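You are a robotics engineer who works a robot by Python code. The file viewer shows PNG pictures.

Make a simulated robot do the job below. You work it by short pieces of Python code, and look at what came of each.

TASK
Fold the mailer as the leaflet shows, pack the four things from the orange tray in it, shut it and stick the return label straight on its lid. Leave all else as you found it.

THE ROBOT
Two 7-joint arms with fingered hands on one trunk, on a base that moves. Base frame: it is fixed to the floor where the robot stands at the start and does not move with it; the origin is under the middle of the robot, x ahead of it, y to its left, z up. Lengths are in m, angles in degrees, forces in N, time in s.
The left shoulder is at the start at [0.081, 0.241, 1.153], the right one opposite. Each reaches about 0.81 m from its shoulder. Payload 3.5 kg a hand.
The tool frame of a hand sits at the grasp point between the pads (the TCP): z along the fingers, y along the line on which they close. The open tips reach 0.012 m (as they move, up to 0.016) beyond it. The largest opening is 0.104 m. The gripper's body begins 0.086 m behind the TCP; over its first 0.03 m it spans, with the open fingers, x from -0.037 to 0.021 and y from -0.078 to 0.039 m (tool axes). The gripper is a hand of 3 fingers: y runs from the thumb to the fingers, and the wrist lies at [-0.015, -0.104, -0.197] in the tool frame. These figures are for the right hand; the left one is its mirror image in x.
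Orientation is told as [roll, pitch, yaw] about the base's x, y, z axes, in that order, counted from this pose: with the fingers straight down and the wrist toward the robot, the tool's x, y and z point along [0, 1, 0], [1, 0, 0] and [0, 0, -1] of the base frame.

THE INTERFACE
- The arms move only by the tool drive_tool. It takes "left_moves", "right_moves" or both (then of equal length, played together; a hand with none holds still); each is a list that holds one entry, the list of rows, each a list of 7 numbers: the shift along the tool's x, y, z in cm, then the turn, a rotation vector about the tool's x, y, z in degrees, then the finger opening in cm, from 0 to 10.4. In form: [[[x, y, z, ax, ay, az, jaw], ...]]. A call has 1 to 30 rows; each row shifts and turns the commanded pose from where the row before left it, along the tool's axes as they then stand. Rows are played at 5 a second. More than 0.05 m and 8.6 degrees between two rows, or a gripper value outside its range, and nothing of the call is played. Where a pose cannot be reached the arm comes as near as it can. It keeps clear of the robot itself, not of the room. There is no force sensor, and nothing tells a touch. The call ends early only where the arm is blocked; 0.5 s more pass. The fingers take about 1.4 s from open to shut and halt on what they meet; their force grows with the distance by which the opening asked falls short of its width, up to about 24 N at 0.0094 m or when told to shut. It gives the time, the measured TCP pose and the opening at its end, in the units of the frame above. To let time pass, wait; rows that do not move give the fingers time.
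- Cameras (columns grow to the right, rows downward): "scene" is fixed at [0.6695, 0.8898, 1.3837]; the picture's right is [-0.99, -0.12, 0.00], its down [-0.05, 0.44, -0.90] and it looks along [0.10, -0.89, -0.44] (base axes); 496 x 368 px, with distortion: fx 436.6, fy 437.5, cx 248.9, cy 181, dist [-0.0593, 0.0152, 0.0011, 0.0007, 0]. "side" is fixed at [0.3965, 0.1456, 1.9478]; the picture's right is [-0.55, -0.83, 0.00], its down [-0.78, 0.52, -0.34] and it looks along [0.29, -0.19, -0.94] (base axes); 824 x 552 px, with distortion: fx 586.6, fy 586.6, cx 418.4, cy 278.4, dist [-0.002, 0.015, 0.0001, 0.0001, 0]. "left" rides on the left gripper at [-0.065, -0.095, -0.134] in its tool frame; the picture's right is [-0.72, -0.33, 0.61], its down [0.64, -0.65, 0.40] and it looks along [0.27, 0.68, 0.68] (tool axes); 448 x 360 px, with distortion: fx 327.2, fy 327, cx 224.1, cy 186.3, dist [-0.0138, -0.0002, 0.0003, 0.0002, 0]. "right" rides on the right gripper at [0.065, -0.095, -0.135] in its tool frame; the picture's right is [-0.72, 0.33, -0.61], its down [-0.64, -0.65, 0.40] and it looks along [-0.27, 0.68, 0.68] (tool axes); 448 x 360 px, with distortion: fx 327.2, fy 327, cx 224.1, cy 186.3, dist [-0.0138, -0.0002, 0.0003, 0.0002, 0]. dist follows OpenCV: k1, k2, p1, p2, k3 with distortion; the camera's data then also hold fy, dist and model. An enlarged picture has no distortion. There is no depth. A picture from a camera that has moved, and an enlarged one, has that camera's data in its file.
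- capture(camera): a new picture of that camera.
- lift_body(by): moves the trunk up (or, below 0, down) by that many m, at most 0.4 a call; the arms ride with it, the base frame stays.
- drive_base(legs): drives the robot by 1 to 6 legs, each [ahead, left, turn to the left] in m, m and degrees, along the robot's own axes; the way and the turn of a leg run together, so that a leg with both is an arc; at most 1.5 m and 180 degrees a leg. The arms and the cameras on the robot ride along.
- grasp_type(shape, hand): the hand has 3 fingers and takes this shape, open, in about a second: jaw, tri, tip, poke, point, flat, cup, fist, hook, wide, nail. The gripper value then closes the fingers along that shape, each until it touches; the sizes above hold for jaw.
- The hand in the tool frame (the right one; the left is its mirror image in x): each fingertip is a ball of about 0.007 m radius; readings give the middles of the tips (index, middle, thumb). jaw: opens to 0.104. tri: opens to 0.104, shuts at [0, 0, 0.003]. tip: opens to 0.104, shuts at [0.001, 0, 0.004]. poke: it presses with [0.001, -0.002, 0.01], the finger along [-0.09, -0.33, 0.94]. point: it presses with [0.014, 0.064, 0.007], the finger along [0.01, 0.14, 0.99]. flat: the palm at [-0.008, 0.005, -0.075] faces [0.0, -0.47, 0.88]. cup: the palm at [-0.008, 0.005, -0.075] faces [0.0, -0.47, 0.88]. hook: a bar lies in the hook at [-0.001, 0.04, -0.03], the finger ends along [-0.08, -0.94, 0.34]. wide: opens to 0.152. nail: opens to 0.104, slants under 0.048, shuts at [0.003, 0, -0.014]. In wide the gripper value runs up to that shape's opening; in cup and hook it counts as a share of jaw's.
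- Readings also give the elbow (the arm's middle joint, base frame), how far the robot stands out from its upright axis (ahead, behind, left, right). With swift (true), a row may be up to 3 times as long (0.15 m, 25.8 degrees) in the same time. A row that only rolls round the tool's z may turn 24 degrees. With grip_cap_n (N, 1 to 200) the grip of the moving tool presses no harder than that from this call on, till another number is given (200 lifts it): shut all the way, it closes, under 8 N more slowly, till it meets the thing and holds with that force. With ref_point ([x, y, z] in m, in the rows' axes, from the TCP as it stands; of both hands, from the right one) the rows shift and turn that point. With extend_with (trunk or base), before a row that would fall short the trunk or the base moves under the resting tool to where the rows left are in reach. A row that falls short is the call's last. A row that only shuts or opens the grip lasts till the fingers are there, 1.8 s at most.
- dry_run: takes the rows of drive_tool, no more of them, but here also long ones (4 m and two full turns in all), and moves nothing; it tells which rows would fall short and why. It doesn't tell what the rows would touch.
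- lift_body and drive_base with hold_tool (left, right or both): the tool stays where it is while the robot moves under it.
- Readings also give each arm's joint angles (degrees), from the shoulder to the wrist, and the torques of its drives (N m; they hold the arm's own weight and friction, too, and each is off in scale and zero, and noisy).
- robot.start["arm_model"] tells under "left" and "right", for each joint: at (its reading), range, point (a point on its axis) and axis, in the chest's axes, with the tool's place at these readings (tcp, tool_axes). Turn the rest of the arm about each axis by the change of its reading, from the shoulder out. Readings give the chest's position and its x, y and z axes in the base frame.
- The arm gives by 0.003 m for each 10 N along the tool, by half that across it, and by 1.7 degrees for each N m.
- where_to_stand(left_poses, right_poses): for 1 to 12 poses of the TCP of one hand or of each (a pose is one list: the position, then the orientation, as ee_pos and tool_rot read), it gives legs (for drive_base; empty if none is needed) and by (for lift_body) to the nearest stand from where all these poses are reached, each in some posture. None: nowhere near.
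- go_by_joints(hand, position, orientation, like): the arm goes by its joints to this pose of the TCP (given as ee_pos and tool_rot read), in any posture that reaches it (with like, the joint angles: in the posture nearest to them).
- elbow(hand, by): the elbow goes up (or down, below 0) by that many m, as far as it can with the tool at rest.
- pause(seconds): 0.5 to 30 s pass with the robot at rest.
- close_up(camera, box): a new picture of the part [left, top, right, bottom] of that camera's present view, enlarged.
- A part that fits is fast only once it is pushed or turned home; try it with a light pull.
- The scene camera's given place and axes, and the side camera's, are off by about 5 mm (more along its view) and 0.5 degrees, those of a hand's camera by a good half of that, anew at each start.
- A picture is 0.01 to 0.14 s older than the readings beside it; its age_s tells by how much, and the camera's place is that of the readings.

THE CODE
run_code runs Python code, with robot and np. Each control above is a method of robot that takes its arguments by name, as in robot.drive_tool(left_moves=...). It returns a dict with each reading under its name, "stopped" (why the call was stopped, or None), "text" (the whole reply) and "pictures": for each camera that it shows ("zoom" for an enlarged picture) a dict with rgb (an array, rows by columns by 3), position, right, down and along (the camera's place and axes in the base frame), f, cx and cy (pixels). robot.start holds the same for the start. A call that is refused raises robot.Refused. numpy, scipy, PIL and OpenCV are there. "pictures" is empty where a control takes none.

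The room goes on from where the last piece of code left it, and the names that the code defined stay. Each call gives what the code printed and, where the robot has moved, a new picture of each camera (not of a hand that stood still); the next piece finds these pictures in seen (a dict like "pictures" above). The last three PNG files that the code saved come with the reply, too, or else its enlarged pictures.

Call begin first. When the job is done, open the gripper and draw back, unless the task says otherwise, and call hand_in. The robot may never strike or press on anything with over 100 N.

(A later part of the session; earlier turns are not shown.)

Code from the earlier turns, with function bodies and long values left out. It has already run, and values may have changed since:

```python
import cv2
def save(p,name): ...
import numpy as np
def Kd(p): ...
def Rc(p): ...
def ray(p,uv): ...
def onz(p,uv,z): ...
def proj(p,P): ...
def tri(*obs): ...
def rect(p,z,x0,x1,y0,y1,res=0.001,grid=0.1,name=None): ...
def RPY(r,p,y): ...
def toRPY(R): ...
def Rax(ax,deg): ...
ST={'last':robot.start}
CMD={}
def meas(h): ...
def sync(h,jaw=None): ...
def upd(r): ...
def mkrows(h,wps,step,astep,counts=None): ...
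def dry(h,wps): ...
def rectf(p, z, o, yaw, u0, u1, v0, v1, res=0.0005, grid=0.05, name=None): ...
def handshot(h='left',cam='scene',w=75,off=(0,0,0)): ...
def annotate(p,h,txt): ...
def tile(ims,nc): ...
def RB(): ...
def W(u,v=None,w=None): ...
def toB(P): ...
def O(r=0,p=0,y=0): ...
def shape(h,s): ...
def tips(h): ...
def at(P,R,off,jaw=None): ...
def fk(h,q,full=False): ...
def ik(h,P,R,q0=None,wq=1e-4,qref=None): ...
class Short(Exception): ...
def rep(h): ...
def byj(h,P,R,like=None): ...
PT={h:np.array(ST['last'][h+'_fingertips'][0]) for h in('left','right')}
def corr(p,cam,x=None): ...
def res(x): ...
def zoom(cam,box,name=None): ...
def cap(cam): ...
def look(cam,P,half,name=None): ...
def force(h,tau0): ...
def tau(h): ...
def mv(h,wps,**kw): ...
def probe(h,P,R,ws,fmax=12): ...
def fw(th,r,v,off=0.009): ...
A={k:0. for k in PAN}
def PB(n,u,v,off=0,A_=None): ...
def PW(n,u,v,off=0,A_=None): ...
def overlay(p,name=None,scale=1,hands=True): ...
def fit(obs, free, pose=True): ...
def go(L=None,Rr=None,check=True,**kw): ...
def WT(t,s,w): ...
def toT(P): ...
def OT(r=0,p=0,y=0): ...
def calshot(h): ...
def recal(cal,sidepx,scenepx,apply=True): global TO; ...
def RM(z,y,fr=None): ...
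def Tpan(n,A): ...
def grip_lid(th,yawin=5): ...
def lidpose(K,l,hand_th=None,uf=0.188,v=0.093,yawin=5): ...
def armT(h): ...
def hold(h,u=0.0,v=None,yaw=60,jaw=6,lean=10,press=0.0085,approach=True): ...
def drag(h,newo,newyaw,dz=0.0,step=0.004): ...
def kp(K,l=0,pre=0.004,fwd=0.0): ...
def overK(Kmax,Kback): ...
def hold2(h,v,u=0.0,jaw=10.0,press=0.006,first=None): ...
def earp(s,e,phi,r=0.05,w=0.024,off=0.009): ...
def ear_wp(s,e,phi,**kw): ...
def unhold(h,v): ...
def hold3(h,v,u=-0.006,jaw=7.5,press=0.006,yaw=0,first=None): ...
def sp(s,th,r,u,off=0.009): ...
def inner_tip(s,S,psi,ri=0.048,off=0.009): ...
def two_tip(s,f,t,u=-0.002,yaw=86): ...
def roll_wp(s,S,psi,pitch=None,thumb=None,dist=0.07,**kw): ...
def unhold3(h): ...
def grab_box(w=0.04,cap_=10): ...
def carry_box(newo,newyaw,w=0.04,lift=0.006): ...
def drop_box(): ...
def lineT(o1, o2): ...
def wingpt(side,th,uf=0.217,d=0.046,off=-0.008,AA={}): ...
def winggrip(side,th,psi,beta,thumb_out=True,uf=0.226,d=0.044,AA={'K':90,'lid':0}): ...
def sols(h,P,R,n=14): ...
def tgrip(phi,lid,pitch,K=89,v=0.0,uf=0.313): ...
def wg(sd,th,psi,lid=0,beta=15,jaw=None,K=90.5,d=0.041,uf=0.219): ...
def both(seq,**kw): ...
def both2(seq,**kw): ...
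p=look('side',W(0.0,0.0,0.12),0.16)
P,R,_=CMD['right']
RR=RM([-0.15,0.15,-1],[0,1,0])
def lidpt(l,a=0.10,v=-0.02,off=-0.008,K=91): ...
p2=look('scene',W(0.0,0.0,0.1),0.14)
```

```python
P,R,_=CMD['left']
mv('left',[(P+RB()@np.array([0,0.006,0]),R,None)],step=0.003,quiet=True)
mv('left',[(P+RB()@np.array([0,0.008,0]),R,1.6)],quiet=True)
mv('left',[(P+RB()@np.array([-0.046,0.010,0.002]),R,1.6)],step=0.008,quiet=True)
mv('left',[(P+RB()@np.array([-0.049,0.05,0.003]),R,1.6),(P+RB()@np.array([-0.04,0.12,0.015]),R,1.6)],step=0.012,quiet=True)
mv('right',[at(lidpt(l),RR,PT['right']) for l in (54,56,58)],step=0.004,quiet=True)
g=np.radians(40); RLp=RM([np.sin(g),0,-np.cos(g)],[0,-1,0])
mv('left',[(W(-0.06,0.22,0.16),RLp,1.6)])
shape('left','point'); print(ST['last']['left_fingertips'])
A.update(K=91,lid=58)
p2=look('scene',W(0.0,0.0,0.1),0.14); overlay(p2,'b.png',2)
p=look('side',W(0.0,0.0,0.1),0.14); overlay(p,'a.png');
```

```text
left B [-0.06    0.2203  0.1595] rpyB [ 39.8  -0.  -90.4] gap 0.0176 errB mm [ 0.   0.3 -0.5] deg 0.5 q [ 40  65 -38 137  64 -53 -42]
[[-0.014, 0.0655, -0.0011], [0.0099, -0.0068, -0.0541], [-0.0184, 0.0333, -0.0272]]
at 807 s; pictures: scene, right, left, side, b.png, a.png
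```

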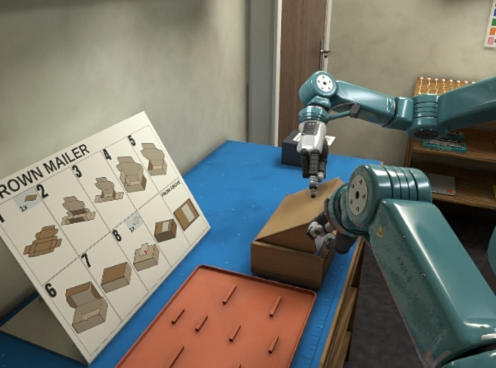

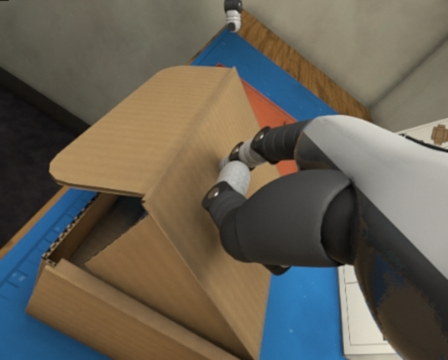

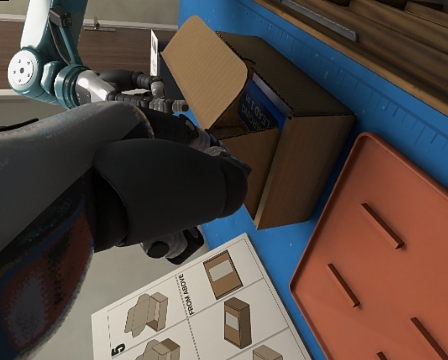

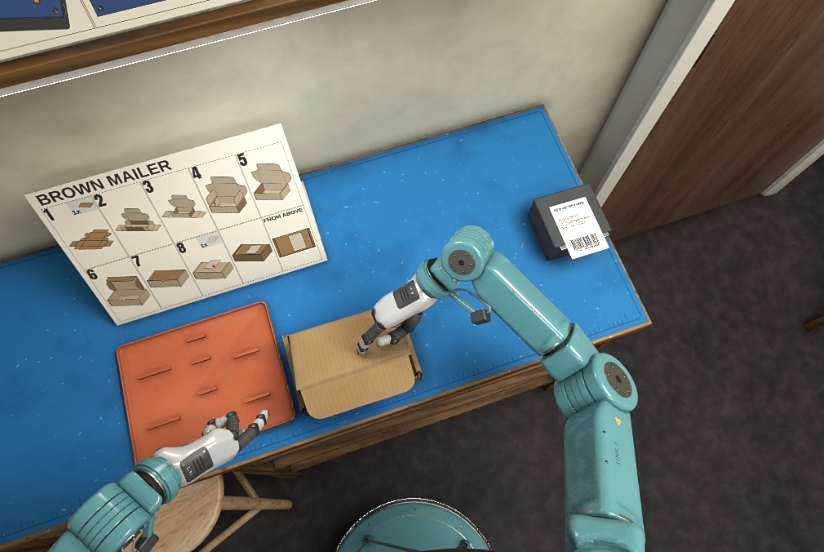

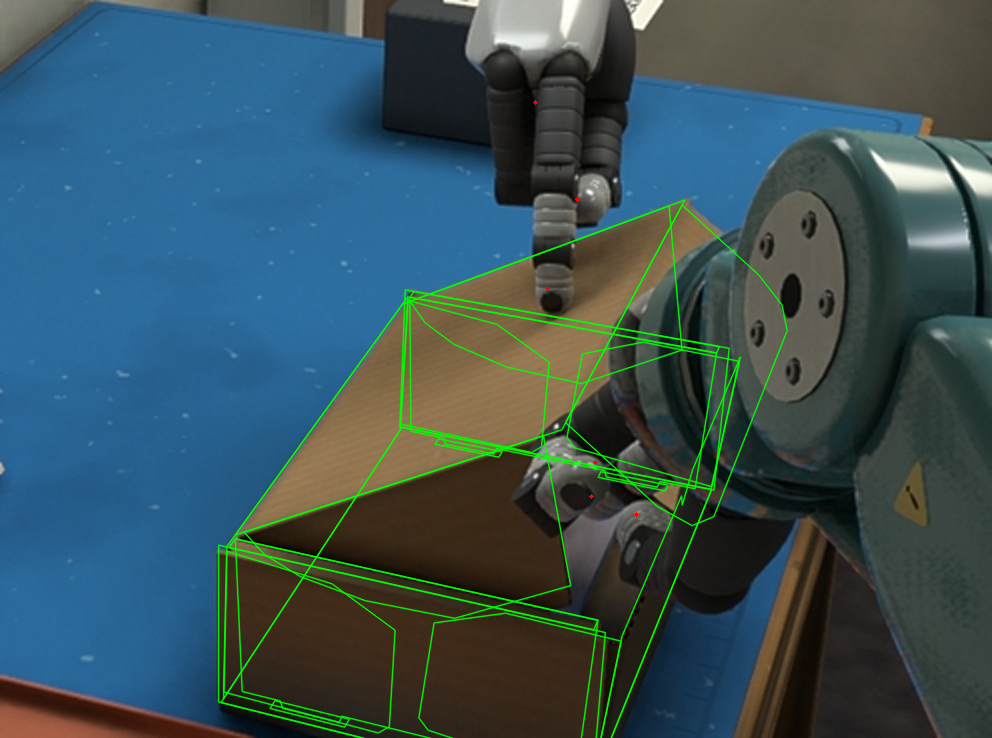

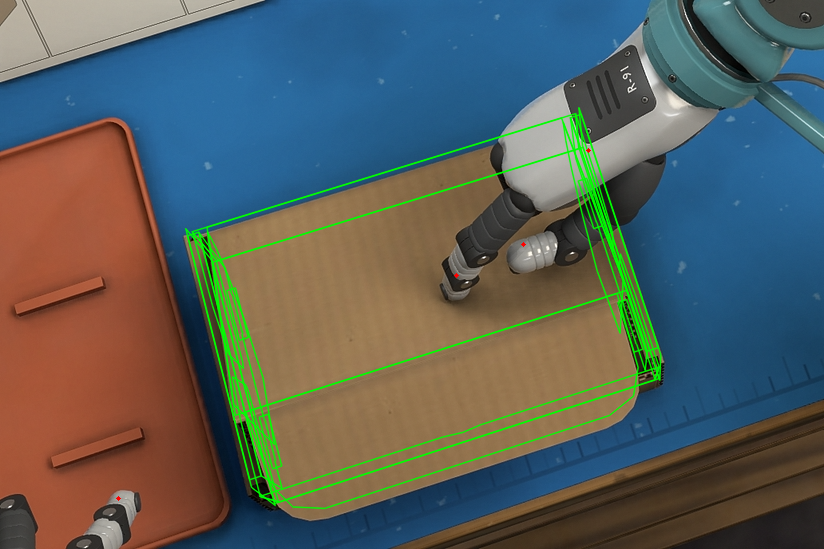

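```python
fit([(p,(191,238),'K',0.136,0.105),(p,(237,421),'lid',0.271,0.097),(p,(625,298),'lid',0.271,-0.097),(p,(272,507),'F',-0.136,0.105),(p,(661,380),'F',-0.136,-0.105),(p,(334,519),'T',0.332,0.072),(p,(612,427),'T',0.332,-0.072),
     (p2,(114,271),'K',0.136,0.105),(p2,(344,100),'lid',0.271,-0.097),(p2,(203,149),'lid',0.136,-0.097)],['K','F','lid','T'])
def tpt(T,l,d=0.043,off=-0.008,v=0.018): return PW('T',0.271+d,v,off,{'K':A['K'],'lid':l,'T':T})
l0=A['lid']
mv('left',[at(W(-0.115,0.1,0.16),RLp,PT['left']),at(tpt(A['T'],l0,off=-0.03),RLp,PT['left'])],quiet=True)
mv('left',[at(tpt(T,l0),RLp,PT['left']) for T in (70,76,82,88,94,100,104)],step=0.004)
print(toB(tips('left')[0]),toB(tpt(104,l0)),toB(tips('right')[0]))
A.update(T=104)
p2=look('scene',W(0.0,0.0,0.1),0.14); overlay(p2,'b.png',2)
p=look('side',W(0.0,0.0,0.1),0.14); overlay(p,'a.png');
```

```text
B [0.6482 0.1118 0.854 ] -15.89 {'K': 91.8, 'F': 79.4, 'lid': 57.9, 'T': 61.0} res mm [1.9 0.7 2.7 3.8 1.9 2.6 1.4 2.1 1.3 2.4]
DRY left left hand would fall short: row 1, 2 (row 1: joint 4 at its end (1 is at the shoulder); short by 0.032 m and 0.0 degrees; another posture of the arm reaches the last pose; with extend_with the robot looks for a place from which the rows are in reach)
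left fingertips at the last pose, as now bent (base frame): [[0.552, 0.155, 0.994], [0.558, 0.229, 1.05], [0.542, 0.192, 1.011]]
Traceback (most recent call last):
  File "code141", line 5, in <module>
    mv('left',[at(W(-0.115,0.1,0.16),RLp,PT['left']),at(tpt(A['T'],l0,off=-0.03),RLp,PT['left'])],quiet=True)
    ~~^^^^^^^^^^^^^^^^^^^^^^^^^^^^^^^^^^^^^^^^^^^^^^^^^^^^^^^^^^^^^^^^^^^^^^^^^^^^^^^^^^^^^^^^^^^^^^^^^^^^^^^
  File "code19", line 10, in mv
    def mv(h,wps,**kw): return go(**{'L' if h=='left' else 'Rr':wps},**kw)
                               ~~^^^^^^^^^^^^^^^^^^^^^^^^^^^^^^^^^^^^^^^^^
  File "code30", line 12, in go
    print('DRY',h,t); raise Short()
                      ^^^^^^^^^^^^^
Short
at 807 s; pictures: scene, side
```

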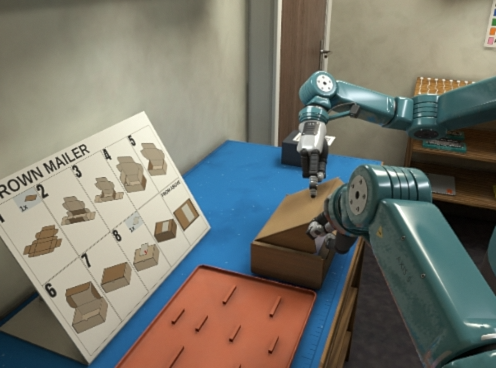

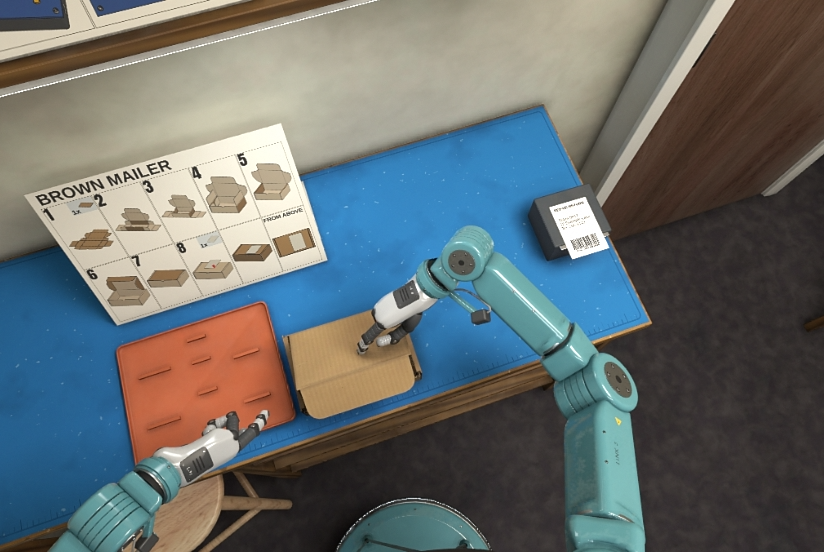

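```python
def RLg(g): g=np.radians(g); return RM([np.sin(g),0,-np.cos(g)],[0,-1,0])
mv('left',[at(W(-0.085,0.12,0.17),RLg(22),PT['left']),at(tpt(63,l0,off=-0.03),RLg(22),PT['left'])],quiet=True)
mv('left',[at(tpt(T,l0),RLg(g),PT['left']) for T,g in ((64,24),(70,27),(76,30),(82,33),(88,35),(94,37),(100,38),(103,38))],step=0.004)
print(toB(tips('left')[0]),toB(tpt(103,l0)),toB(tips('right')[0]))
A.update(T=101)
p2=look('scene',W(0.0,0.0,0.1),0.14); overlay(p2,'b.png',2)
p=look('side',W(0.0,0.0,0.1),0.14); overlay(p,'a.png');
```

```text
left B [-0.0626  0.0812  0.1065] rpyB [ 37.6  -0.2 -90.4] gap 0.0958 errB mm [-3.1  1.2  0.9] deg 0.6 q [ 48  36 -59 130  36 -65 -25]
[-0.0747  0.0182  0.0983] [-0.0701  0.018   0.0973] [-0.0136 -0.0196  0.1255]
at 812 s; pictures: scene, left, side, b.png, a.png
```

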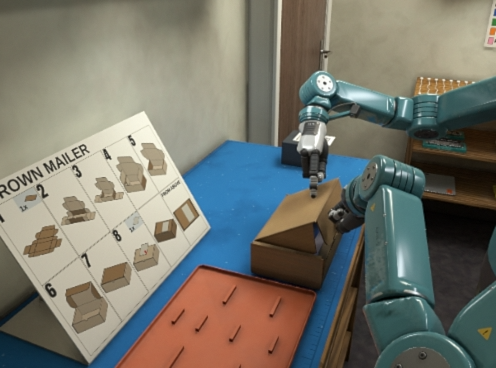

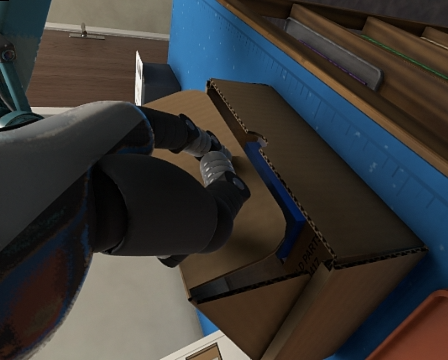

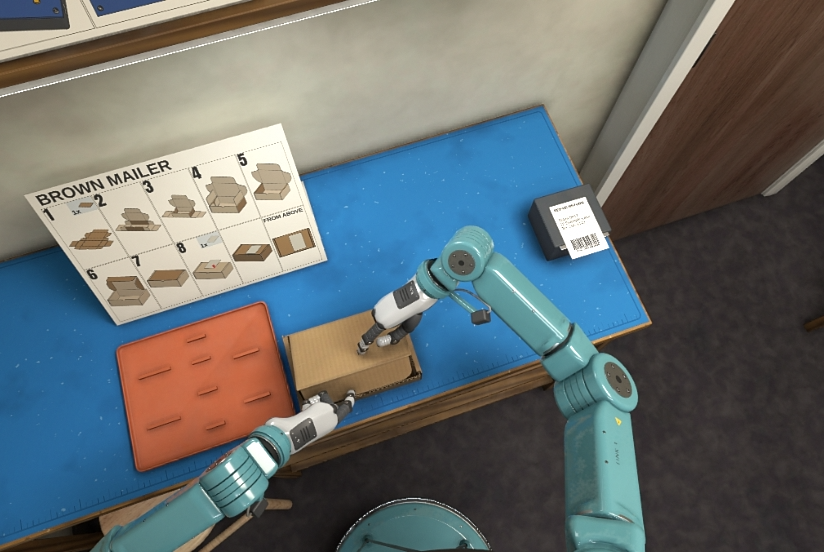

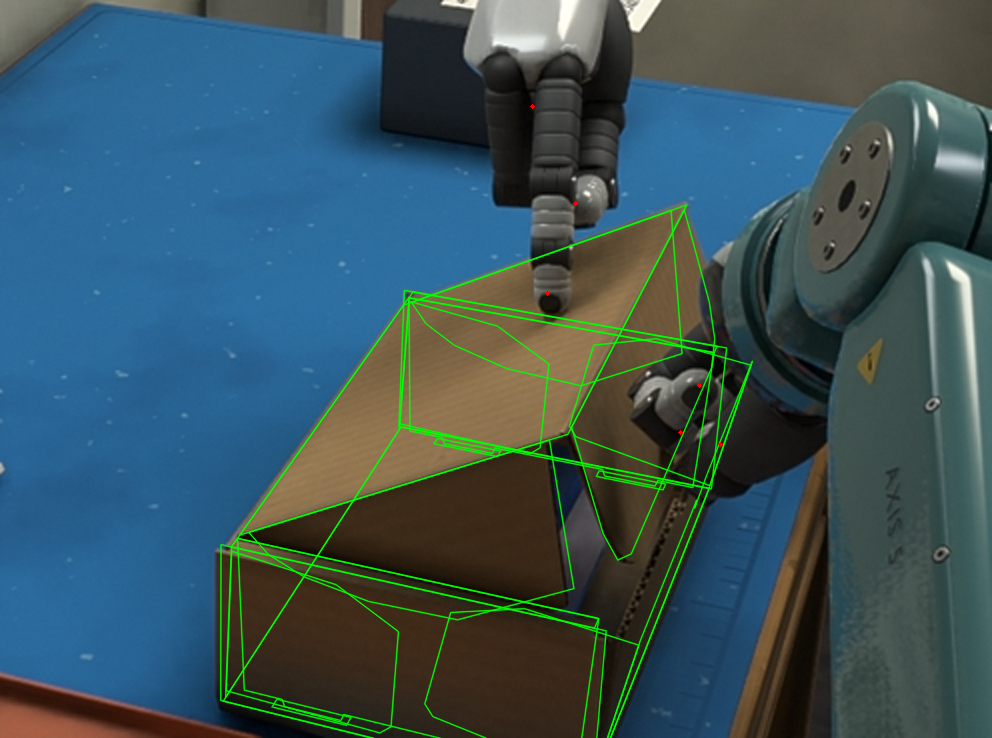

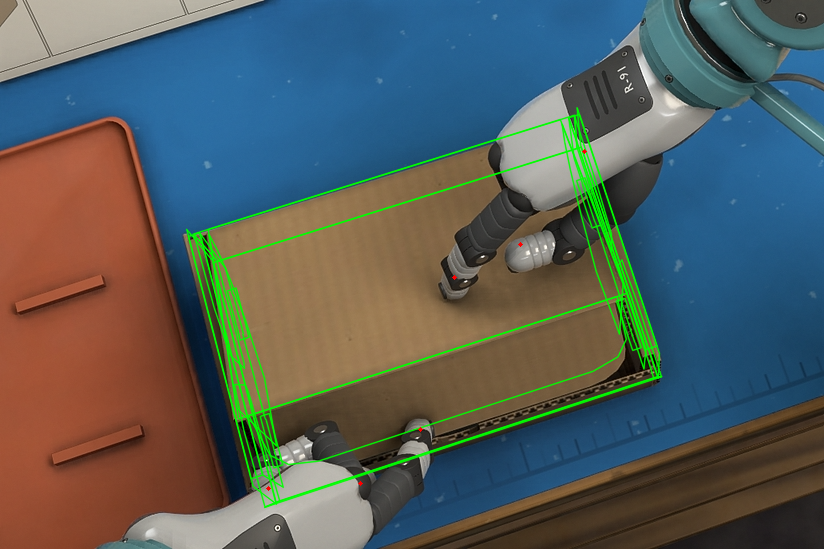

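```python
A['F']=87
def lidpt(l,a=0.10,v=-0.02,off=-0.008): return PW('lid',0.136+a,v,off,{'lid':l})
print(toB(CMD['right'][0]+CMD['right'][1]@PT['right']),toB(lidpt(l0)))
mv('left',[at(tpt(T,l0),RLg(38),PT['left']) for T in (107,112)],step=0.003,quiet=True)
go(L=[at(tpt(112,l,d=0.042),RLg(38),PT['left']) for l in (59,60.5)],Rr=[at(lidpt(l),RR,PT['right']) for l in (59,60.5)],step=0.003)
print(toB(tips('left')[0]),toB(tips('right')[0]))
A.update(T=104,lid=60.5)
p2=look('scene',W(-0.04,0.05,0.08),0.08); overlay(p2,'b.png',2)
p=look('side',W(-0.05,0.0,0.08),0.1,'a.png'); q=zoom('left',[170,60,400,300],'c.png')
```

```text
[-0.0129 -0.0194  0.1264] [-0.0155 -0.02    0.1253]
left B [-0.0552  0.0807  0.0967] rpyB [ 37.6  -0.2 -90.5] gap 0.0002 errB mm [-1.   0.7 -1.3] deg 0.7 q [ 47  36 -60 129  36 -63 -26]
right B [-0.0062 -0.0808  0.1098] rpyB [ 8.5 -8.5 88.2] gap 0.0959 errB mm [-0.   0.5 -0.7] deg 0.4 q [ 57  31 -41  83  94 -86 -49]
[-0.0675  0.0174  0.0888] [-0.0172 -0.0177  0.1209]
at 815 s; pictures: scene, right, left, side, b.png, a.png, c.png
```

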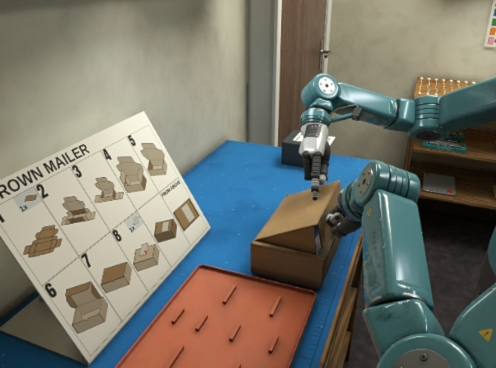

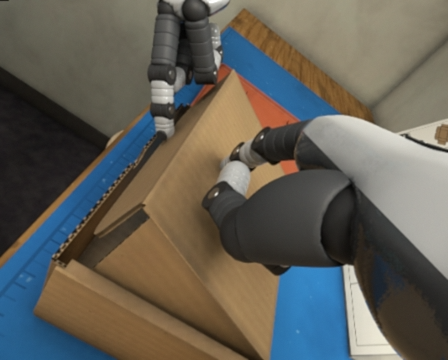

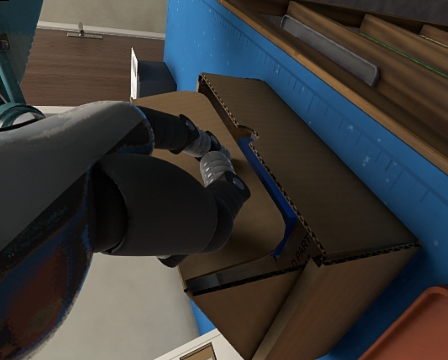

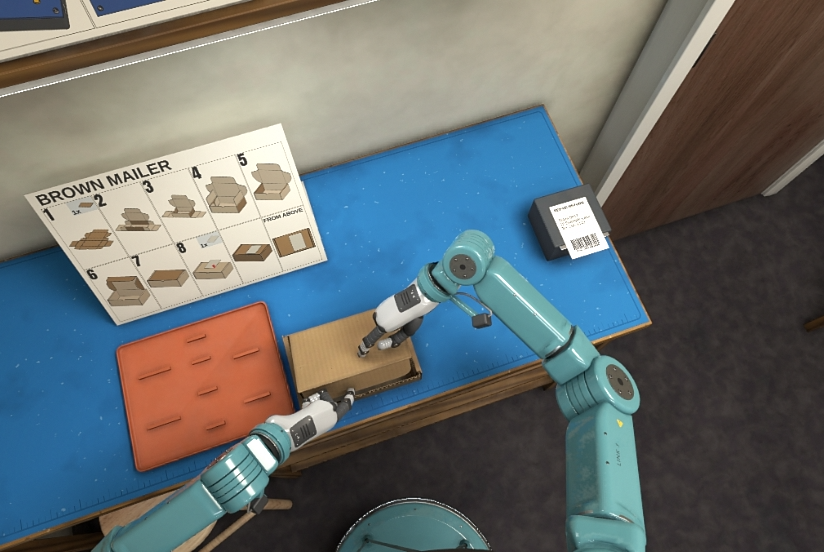

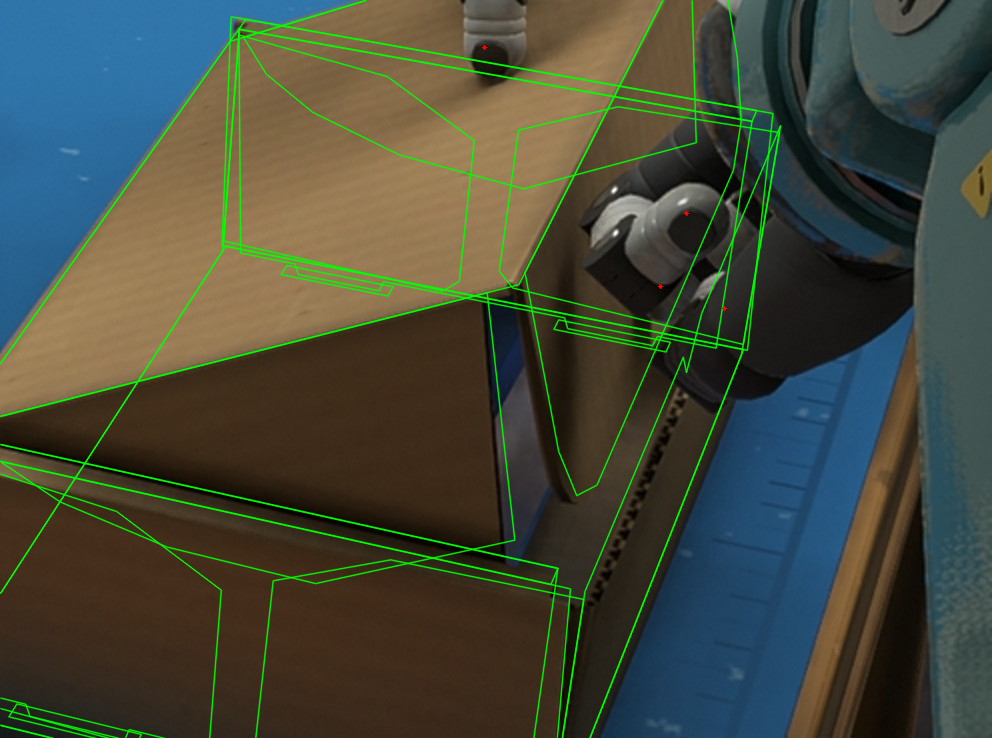

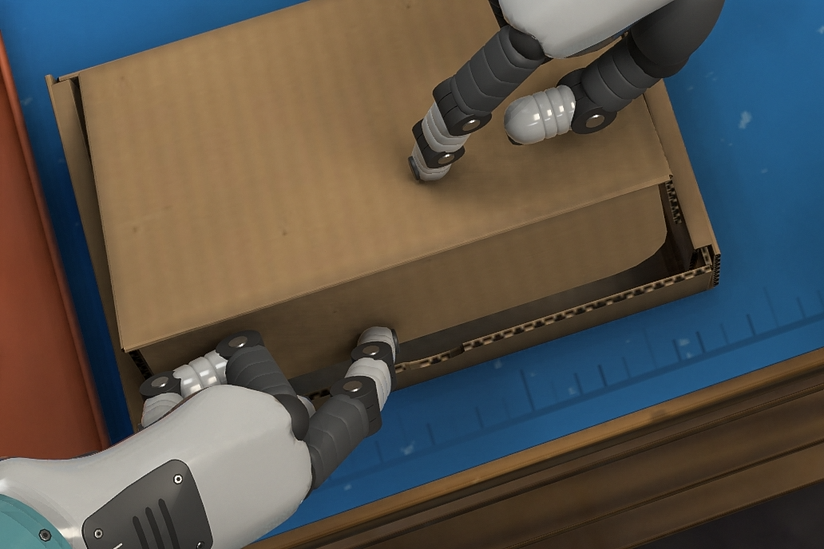

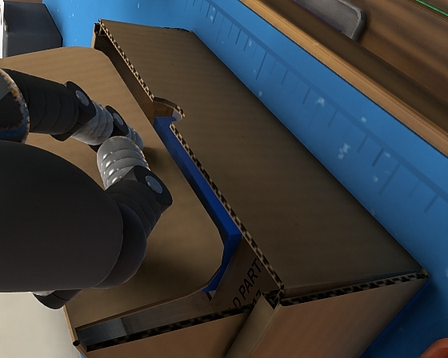

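```python
print(toB(CMD['left'][0]+CMD['left'][1]@PT['left']))
go(L=[at(W(u,0.018,w),RLg(38),PT['left']) for u,w in ((-0.0665,0.087),(-0.068,0.085),(-0.0695,0.085))],Rr=[at(lidpt(l),RR,PT['right']) for l in (64,68,72)],step=0.003)
A.update(T=99,lid=72)
q=zoom('left',[170,60,400,300],'c.png')
mv('left',[at(W(-0.082,0.018,0.088),RLg(36),PT['left'])],step=0.003,quiet=True)
mv('left',[at(W(-0.095,0.05,0.12),RLg(25),PT['left']),at(W(-0.08,0.16,0.16),RLg(20),PT['left'])],step=0.02,quiet=True)
p2=look('scene',W(-0.0,0.05,0.08),0.12); overlay(p2,'b.png',2)
p=look('side',W(-0.02,0.0,0.08),0.12,'a.png')
```

```text
[-0.0648  0.018   0.0897]
left B [-0.0604  0.0809  0.0925] rpyB [ 37.7   0.  -90.4] gap 0.0002 errB mm [-1.5  0.9 -0.8] deg 0.5 q [ 46  36 -60 130  34 -63 -25]
right B [-0.0155 -0.0828  0.0942] rpyB [ 8.5 -8.6 88.1] gap 0.0959 errB mm [-0.4 -1.4  1.7] deg 0.5 q [ 55  33 -42  85  94 -84 -50]
at 821 s; pictures: scene, right, left, side, c.png, b.png, a.png
```

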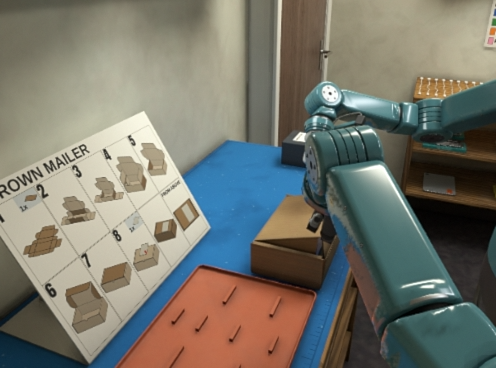

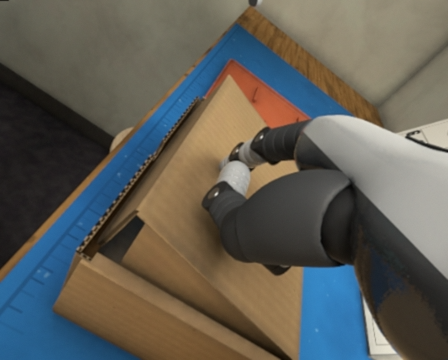

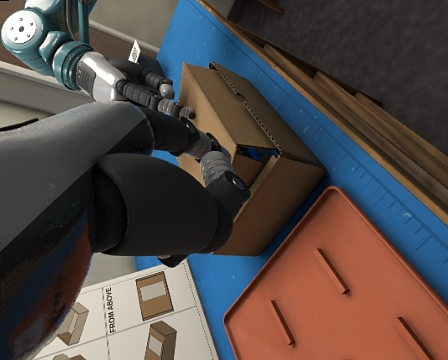

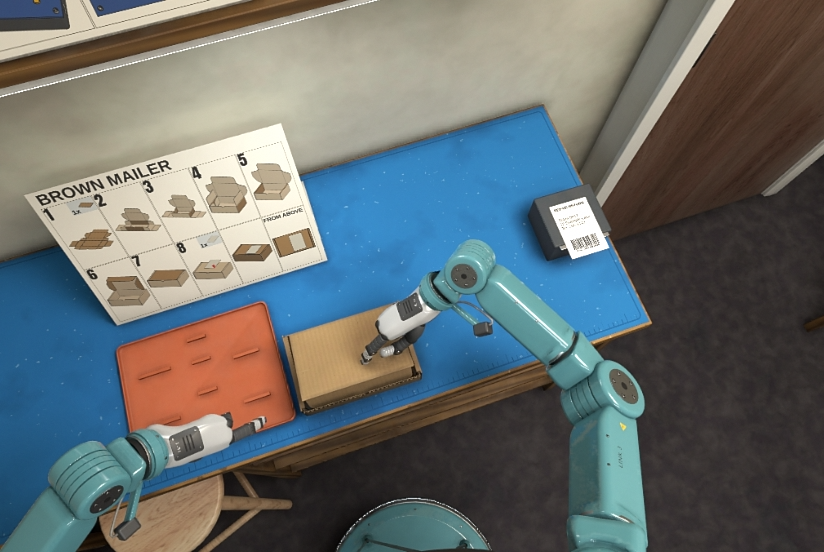

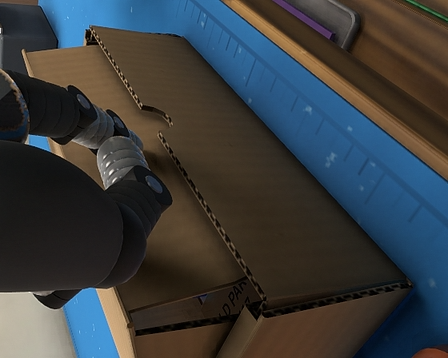

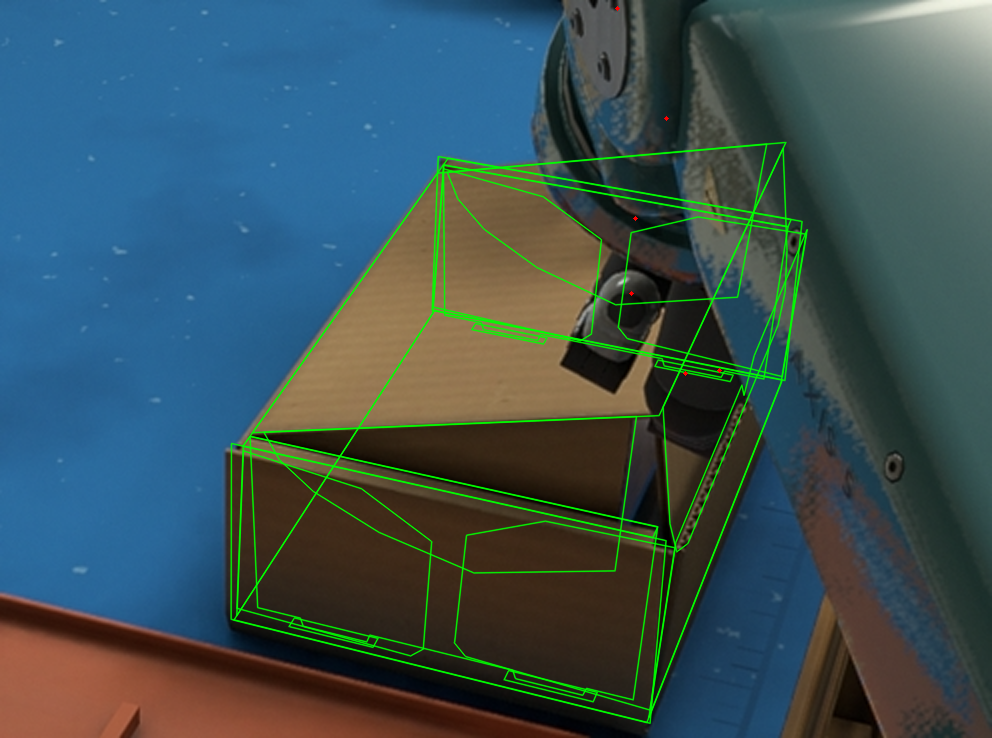

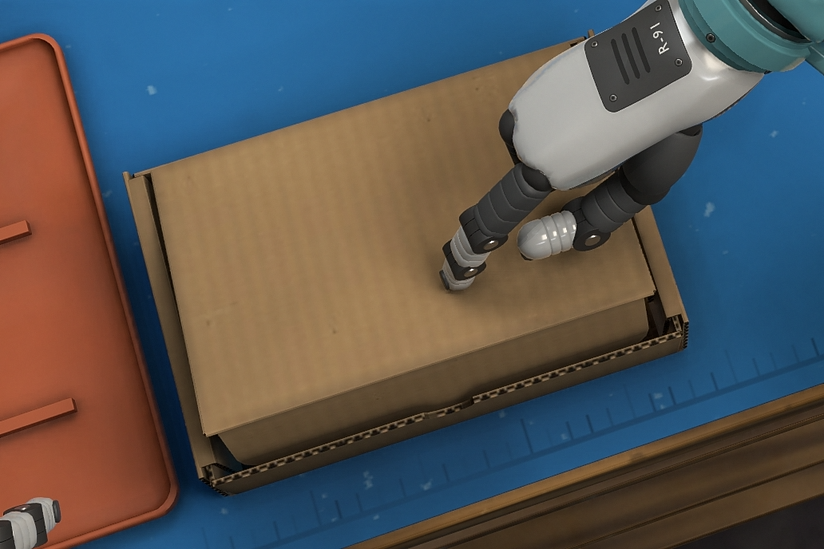

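```python
mv('left',[at(W(-0.10,0.24,0.16),RLg(10),PT['left'])],quiet=True)
upd(robot.pause(seconds=0.5)); tr=tau('right')
for l in (78,83,87,89.5,91):
    mv('right',[at(lidpt(l),RR,PT['right'])],step=0.003,quiet=True); print(l,toB(tips('right')[0]),toB(lidpt(l)),force('right',tr))
p=look('side',W(-0.0,0.0,0.07),0.11,'a.png'); q=cap('right'); save(q,'c.png')
```

```text
78 [-0.0293 -0.0216  0.0955] [-0.0301 -0.02    0.0935] [0.1 0.6 0.3]
83 [-0.0319 -0.0203  0.0869] [-0.032 -0.02   0.085] [ 0.4  1.2 -0.4]
87 [-0.0335 -0.0217  0.0787] [-0.0329 -0.02    0.078 ] [ 0.6  0.7 -0.1]
89.5 [-0.0342 -0.0212  0.0748] [-0.0333 -0.02    0.0737] [ 0.2  1.  -0.1]
91 [-0.0336 -0.0212  0.0719] [-0.0334 -0.02    0.0711] [-0.2  0.1 -0.3]
at 827 s; pictures: scene, right, left, side, a.png, c.png
```

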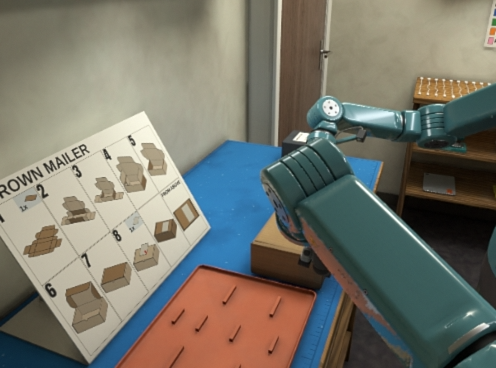

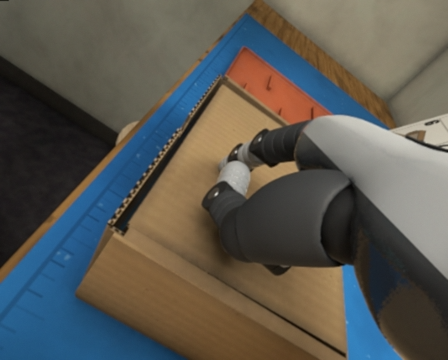

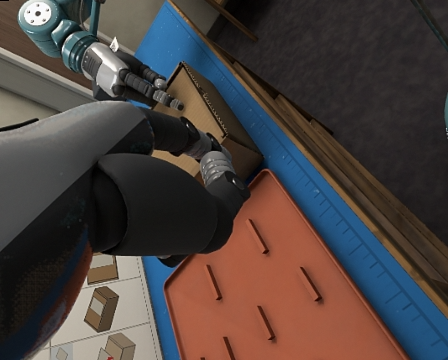

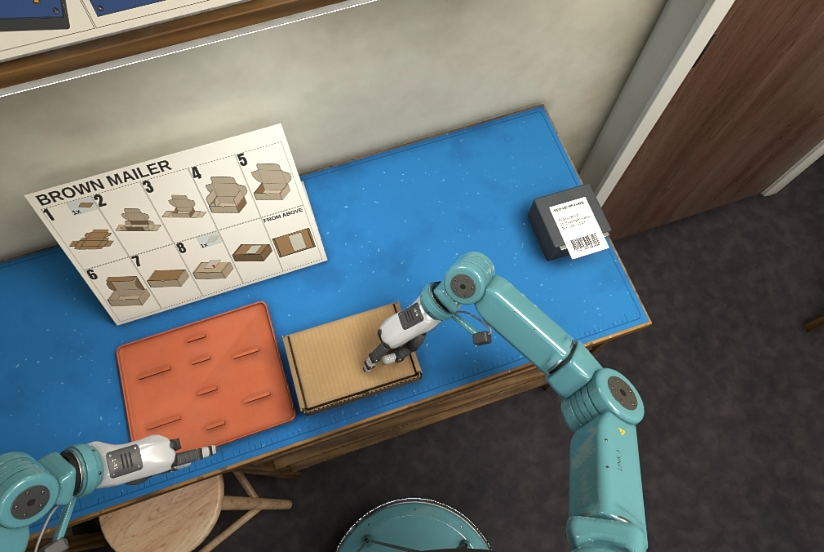

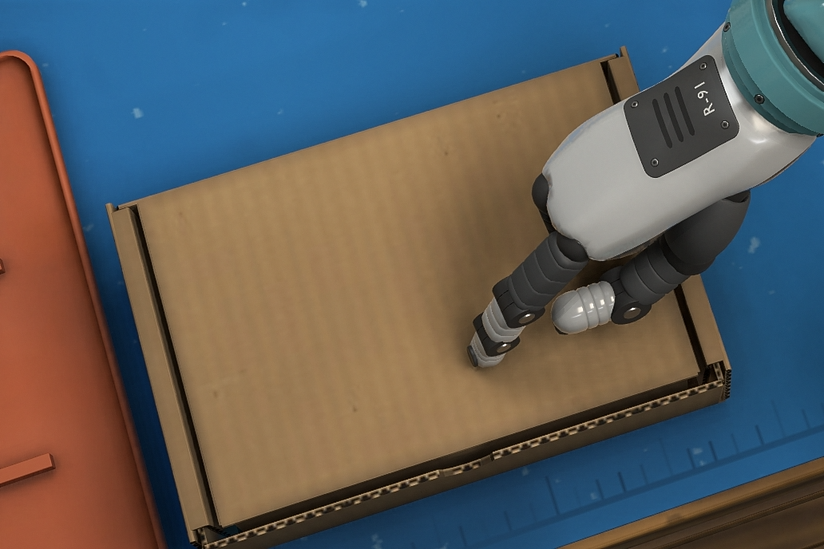

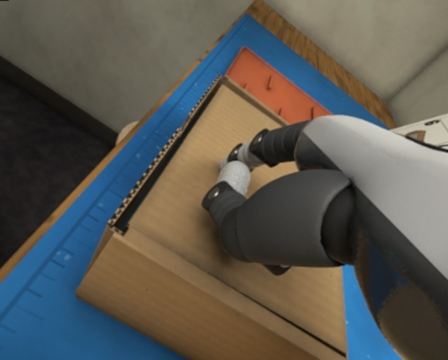

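```python
mv('right',[at(lidpt(88,off=-0.02),RR,PT['right']),at(W(-0.03,-0.03,0.14),RR,PT['right'])],step=0.006,quiet=True)
mv('right',[at(W(-0.03,-0.2,0.16),RR,PT['right'])],quiet=True)
try:
    mv('left',[(WT(-0.08,0.9,0.16),OT(0,15,-80))],quiet=True)
except Short: pass
upd(robot.pause(seconds=3))
A.update(lid=88,T=86,F=85,K=91,WL=88,WR=88)
p2=look('scene',W(-0.0,0.0,0.05),0.11); overlay(p2,'b.png',2); save(cv2.resize(p2['rgb'],None,fx=2,fy=2,interpolation=cv2.INTER_CUBIC),'c.png')
p=look('side',W(-0.0,0.0,0.07),0.11,'a.png')
```

```text
at 836 s; pictures: scene, right, left, side, b.png, c.png, a.png
```

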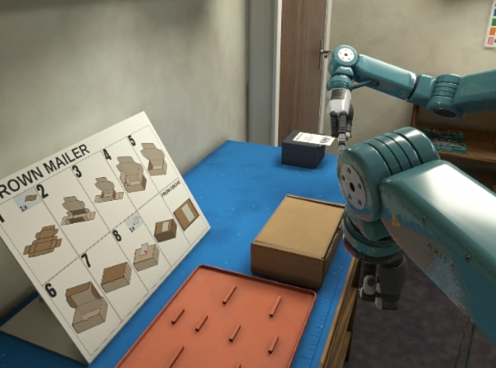

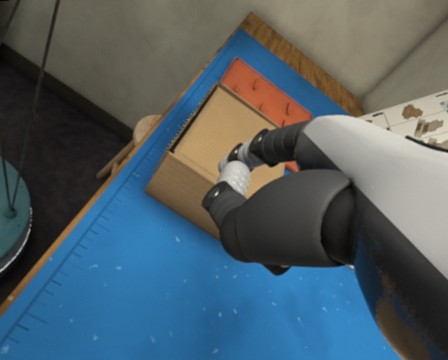

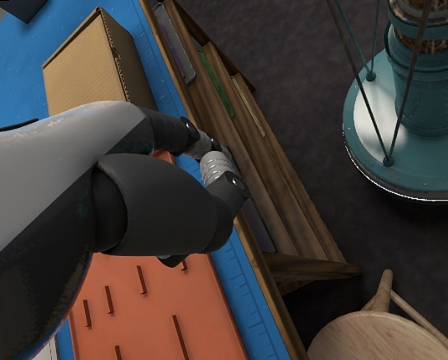

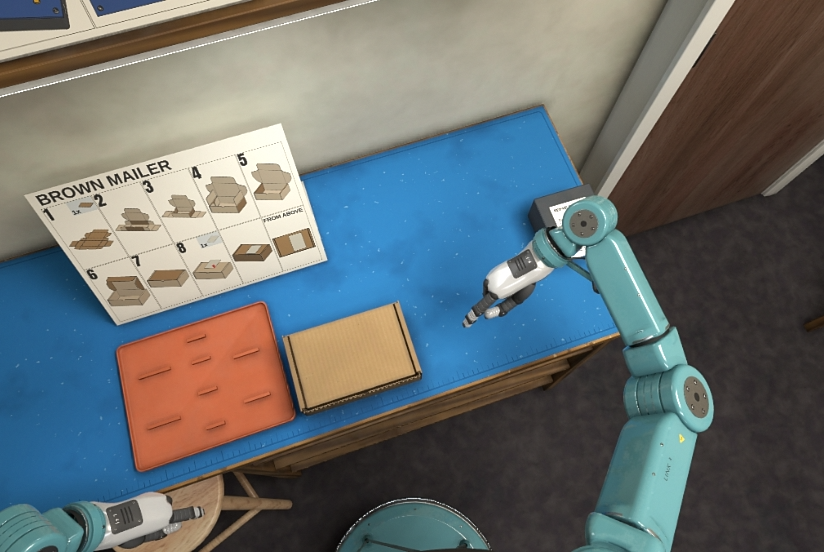

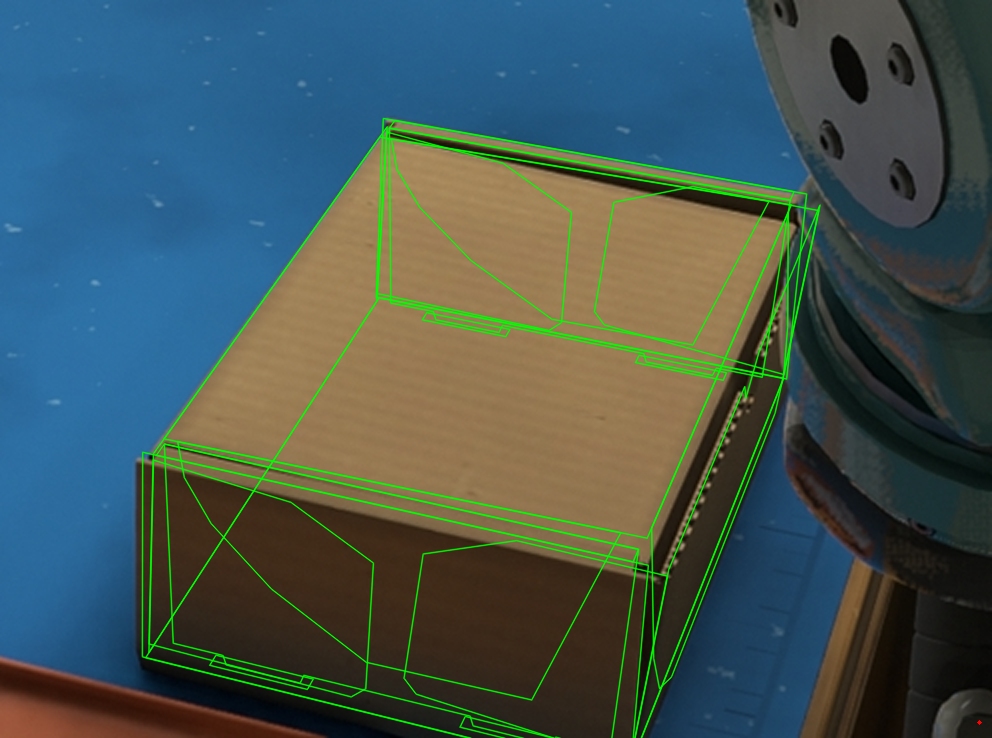

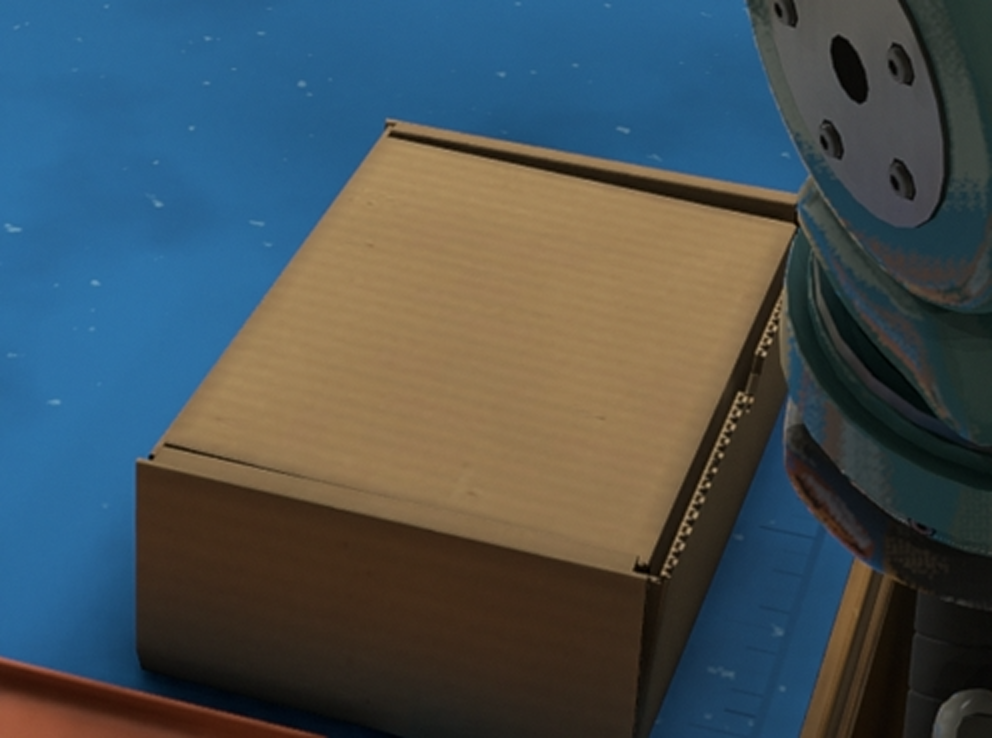

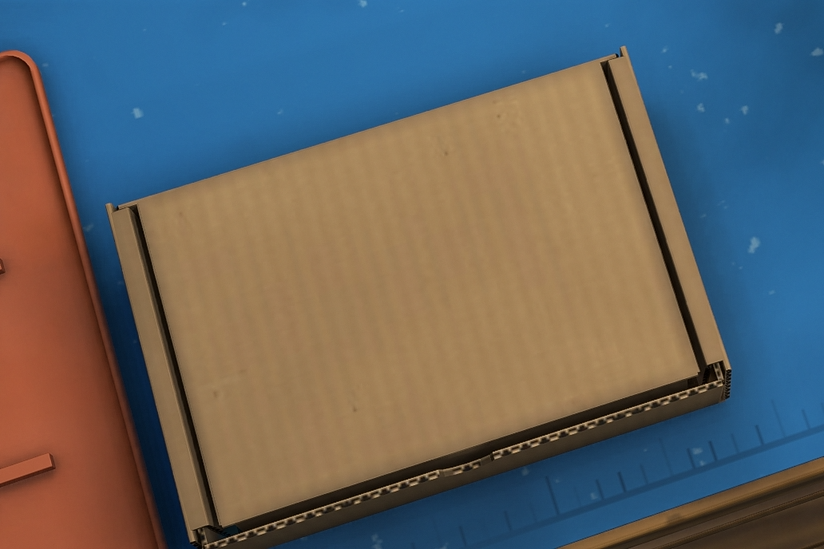

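```python
shape('right','jaw')
mv('right',[(WT(0.03,0.25,0.18),OT(0,-15,45),4),(WT(0.04,0.12,0.16),OT(0,-30,10),4)])
p=look('side',WT(0.2,0.07,0.08),0.09,'a.png'); p2=look('scene',WT(0.2,0.07,0.07),0.09); save(cv2.resize(p2['rgb'],None,fx=2,fy=2,interpolation=cv2.INTER_CUBIC),'b.png')
```

```text
right B [-0.0642 -0.4383  0.1574] rpyB [ -0.1 -30.    9.7] gap 0.0386 errB mm [-0.2 -0.1 -2.6] deg 0.1 q [ 82 110 -99 117 156  -2 -73]
at 840 s; pictures: scene, right, side, a.png, b.png
```

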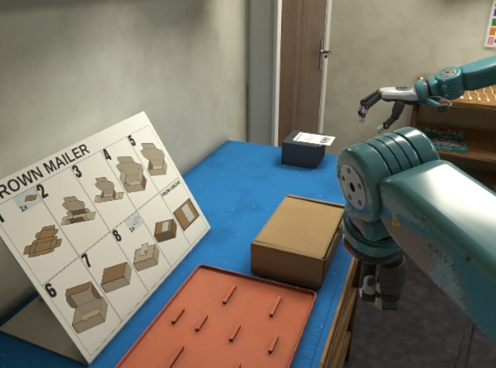

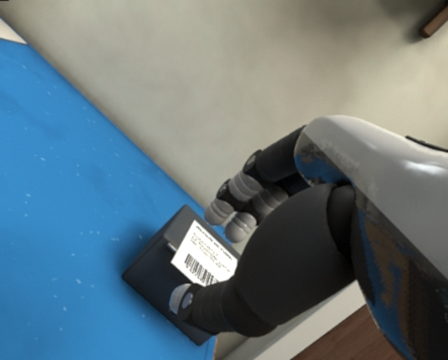

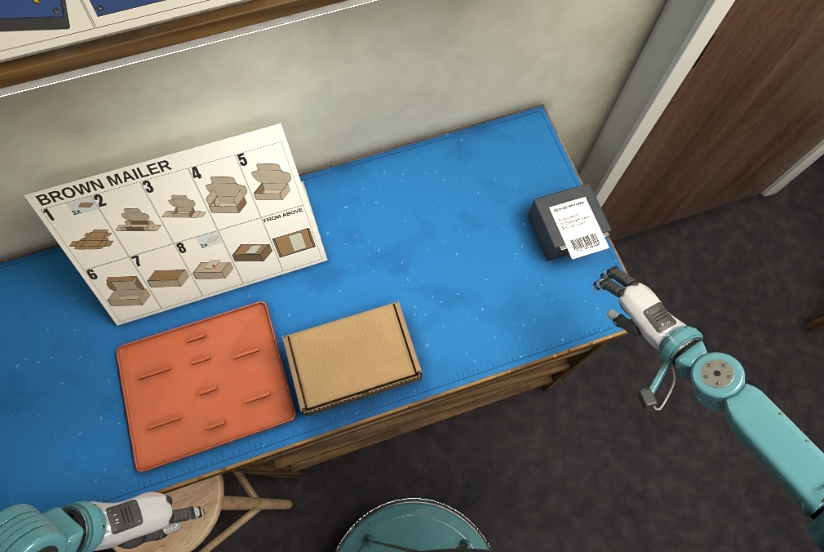

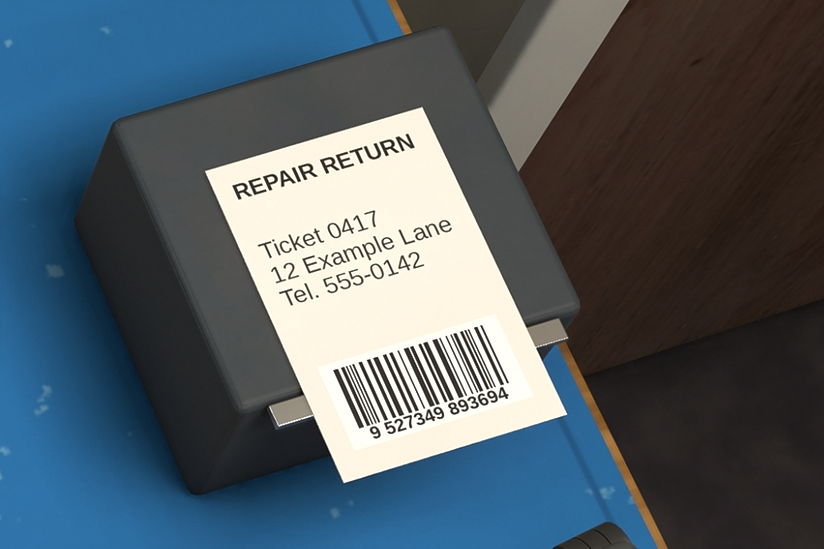

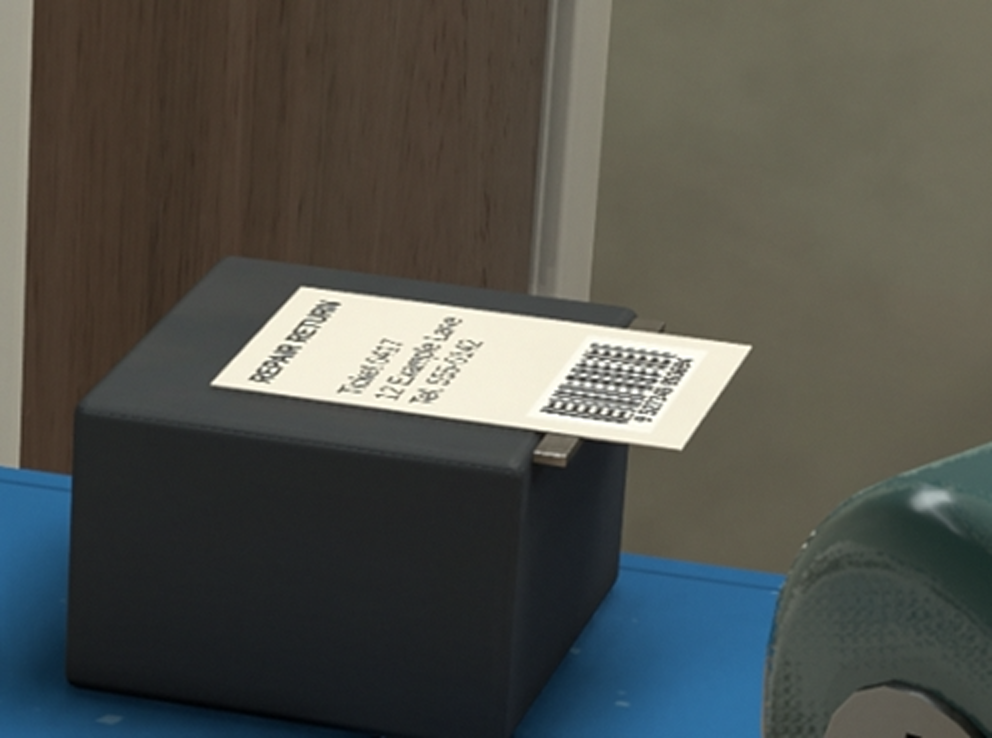

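```python
LC=[]
for n,a,b in [('BL',(205,171),(211,385)),('BR',(422,107),(301,287)),('FR',(567,414),(752,346)),('FL',(344,483),(683,449)),('bar FL',(276,426),(565,456)),('bar FR',(568,336),(665,323))]:
    X,er=tri((p,a),(p2,(np.array(b)+0.5)/2-0.5)); print(n,toT(X),er); LC.append(X)
q=zoom('side',[185,215,325,300],'a.png')
q2=zoom('scene',[100,190,210,275]); save(cv2.resize(q2['rgb'],None,fx=2,fy=2,interpolation=cv2.INTER_CUBIC),'b.png')
```

```text
BL [0.258  0.1172 0.0757] [0.001, 0.001]
BR [0.2577 0.0419 0.0761] [0.001, 0.001]
FR [0.1442 0.0422 0.0762] [0.0007, 0.0007]
FL [0.1442 0.1177 0.076 ] [0.0006, 0.0006]
bar FL [0.1689 0.1299 0.075 ] [0.0007, 0.0007]
bar FR [0.1686 0.0302 0.075 ] [0.0004, 0.0004]
at 840 s; pictures: a.png, b.png
```

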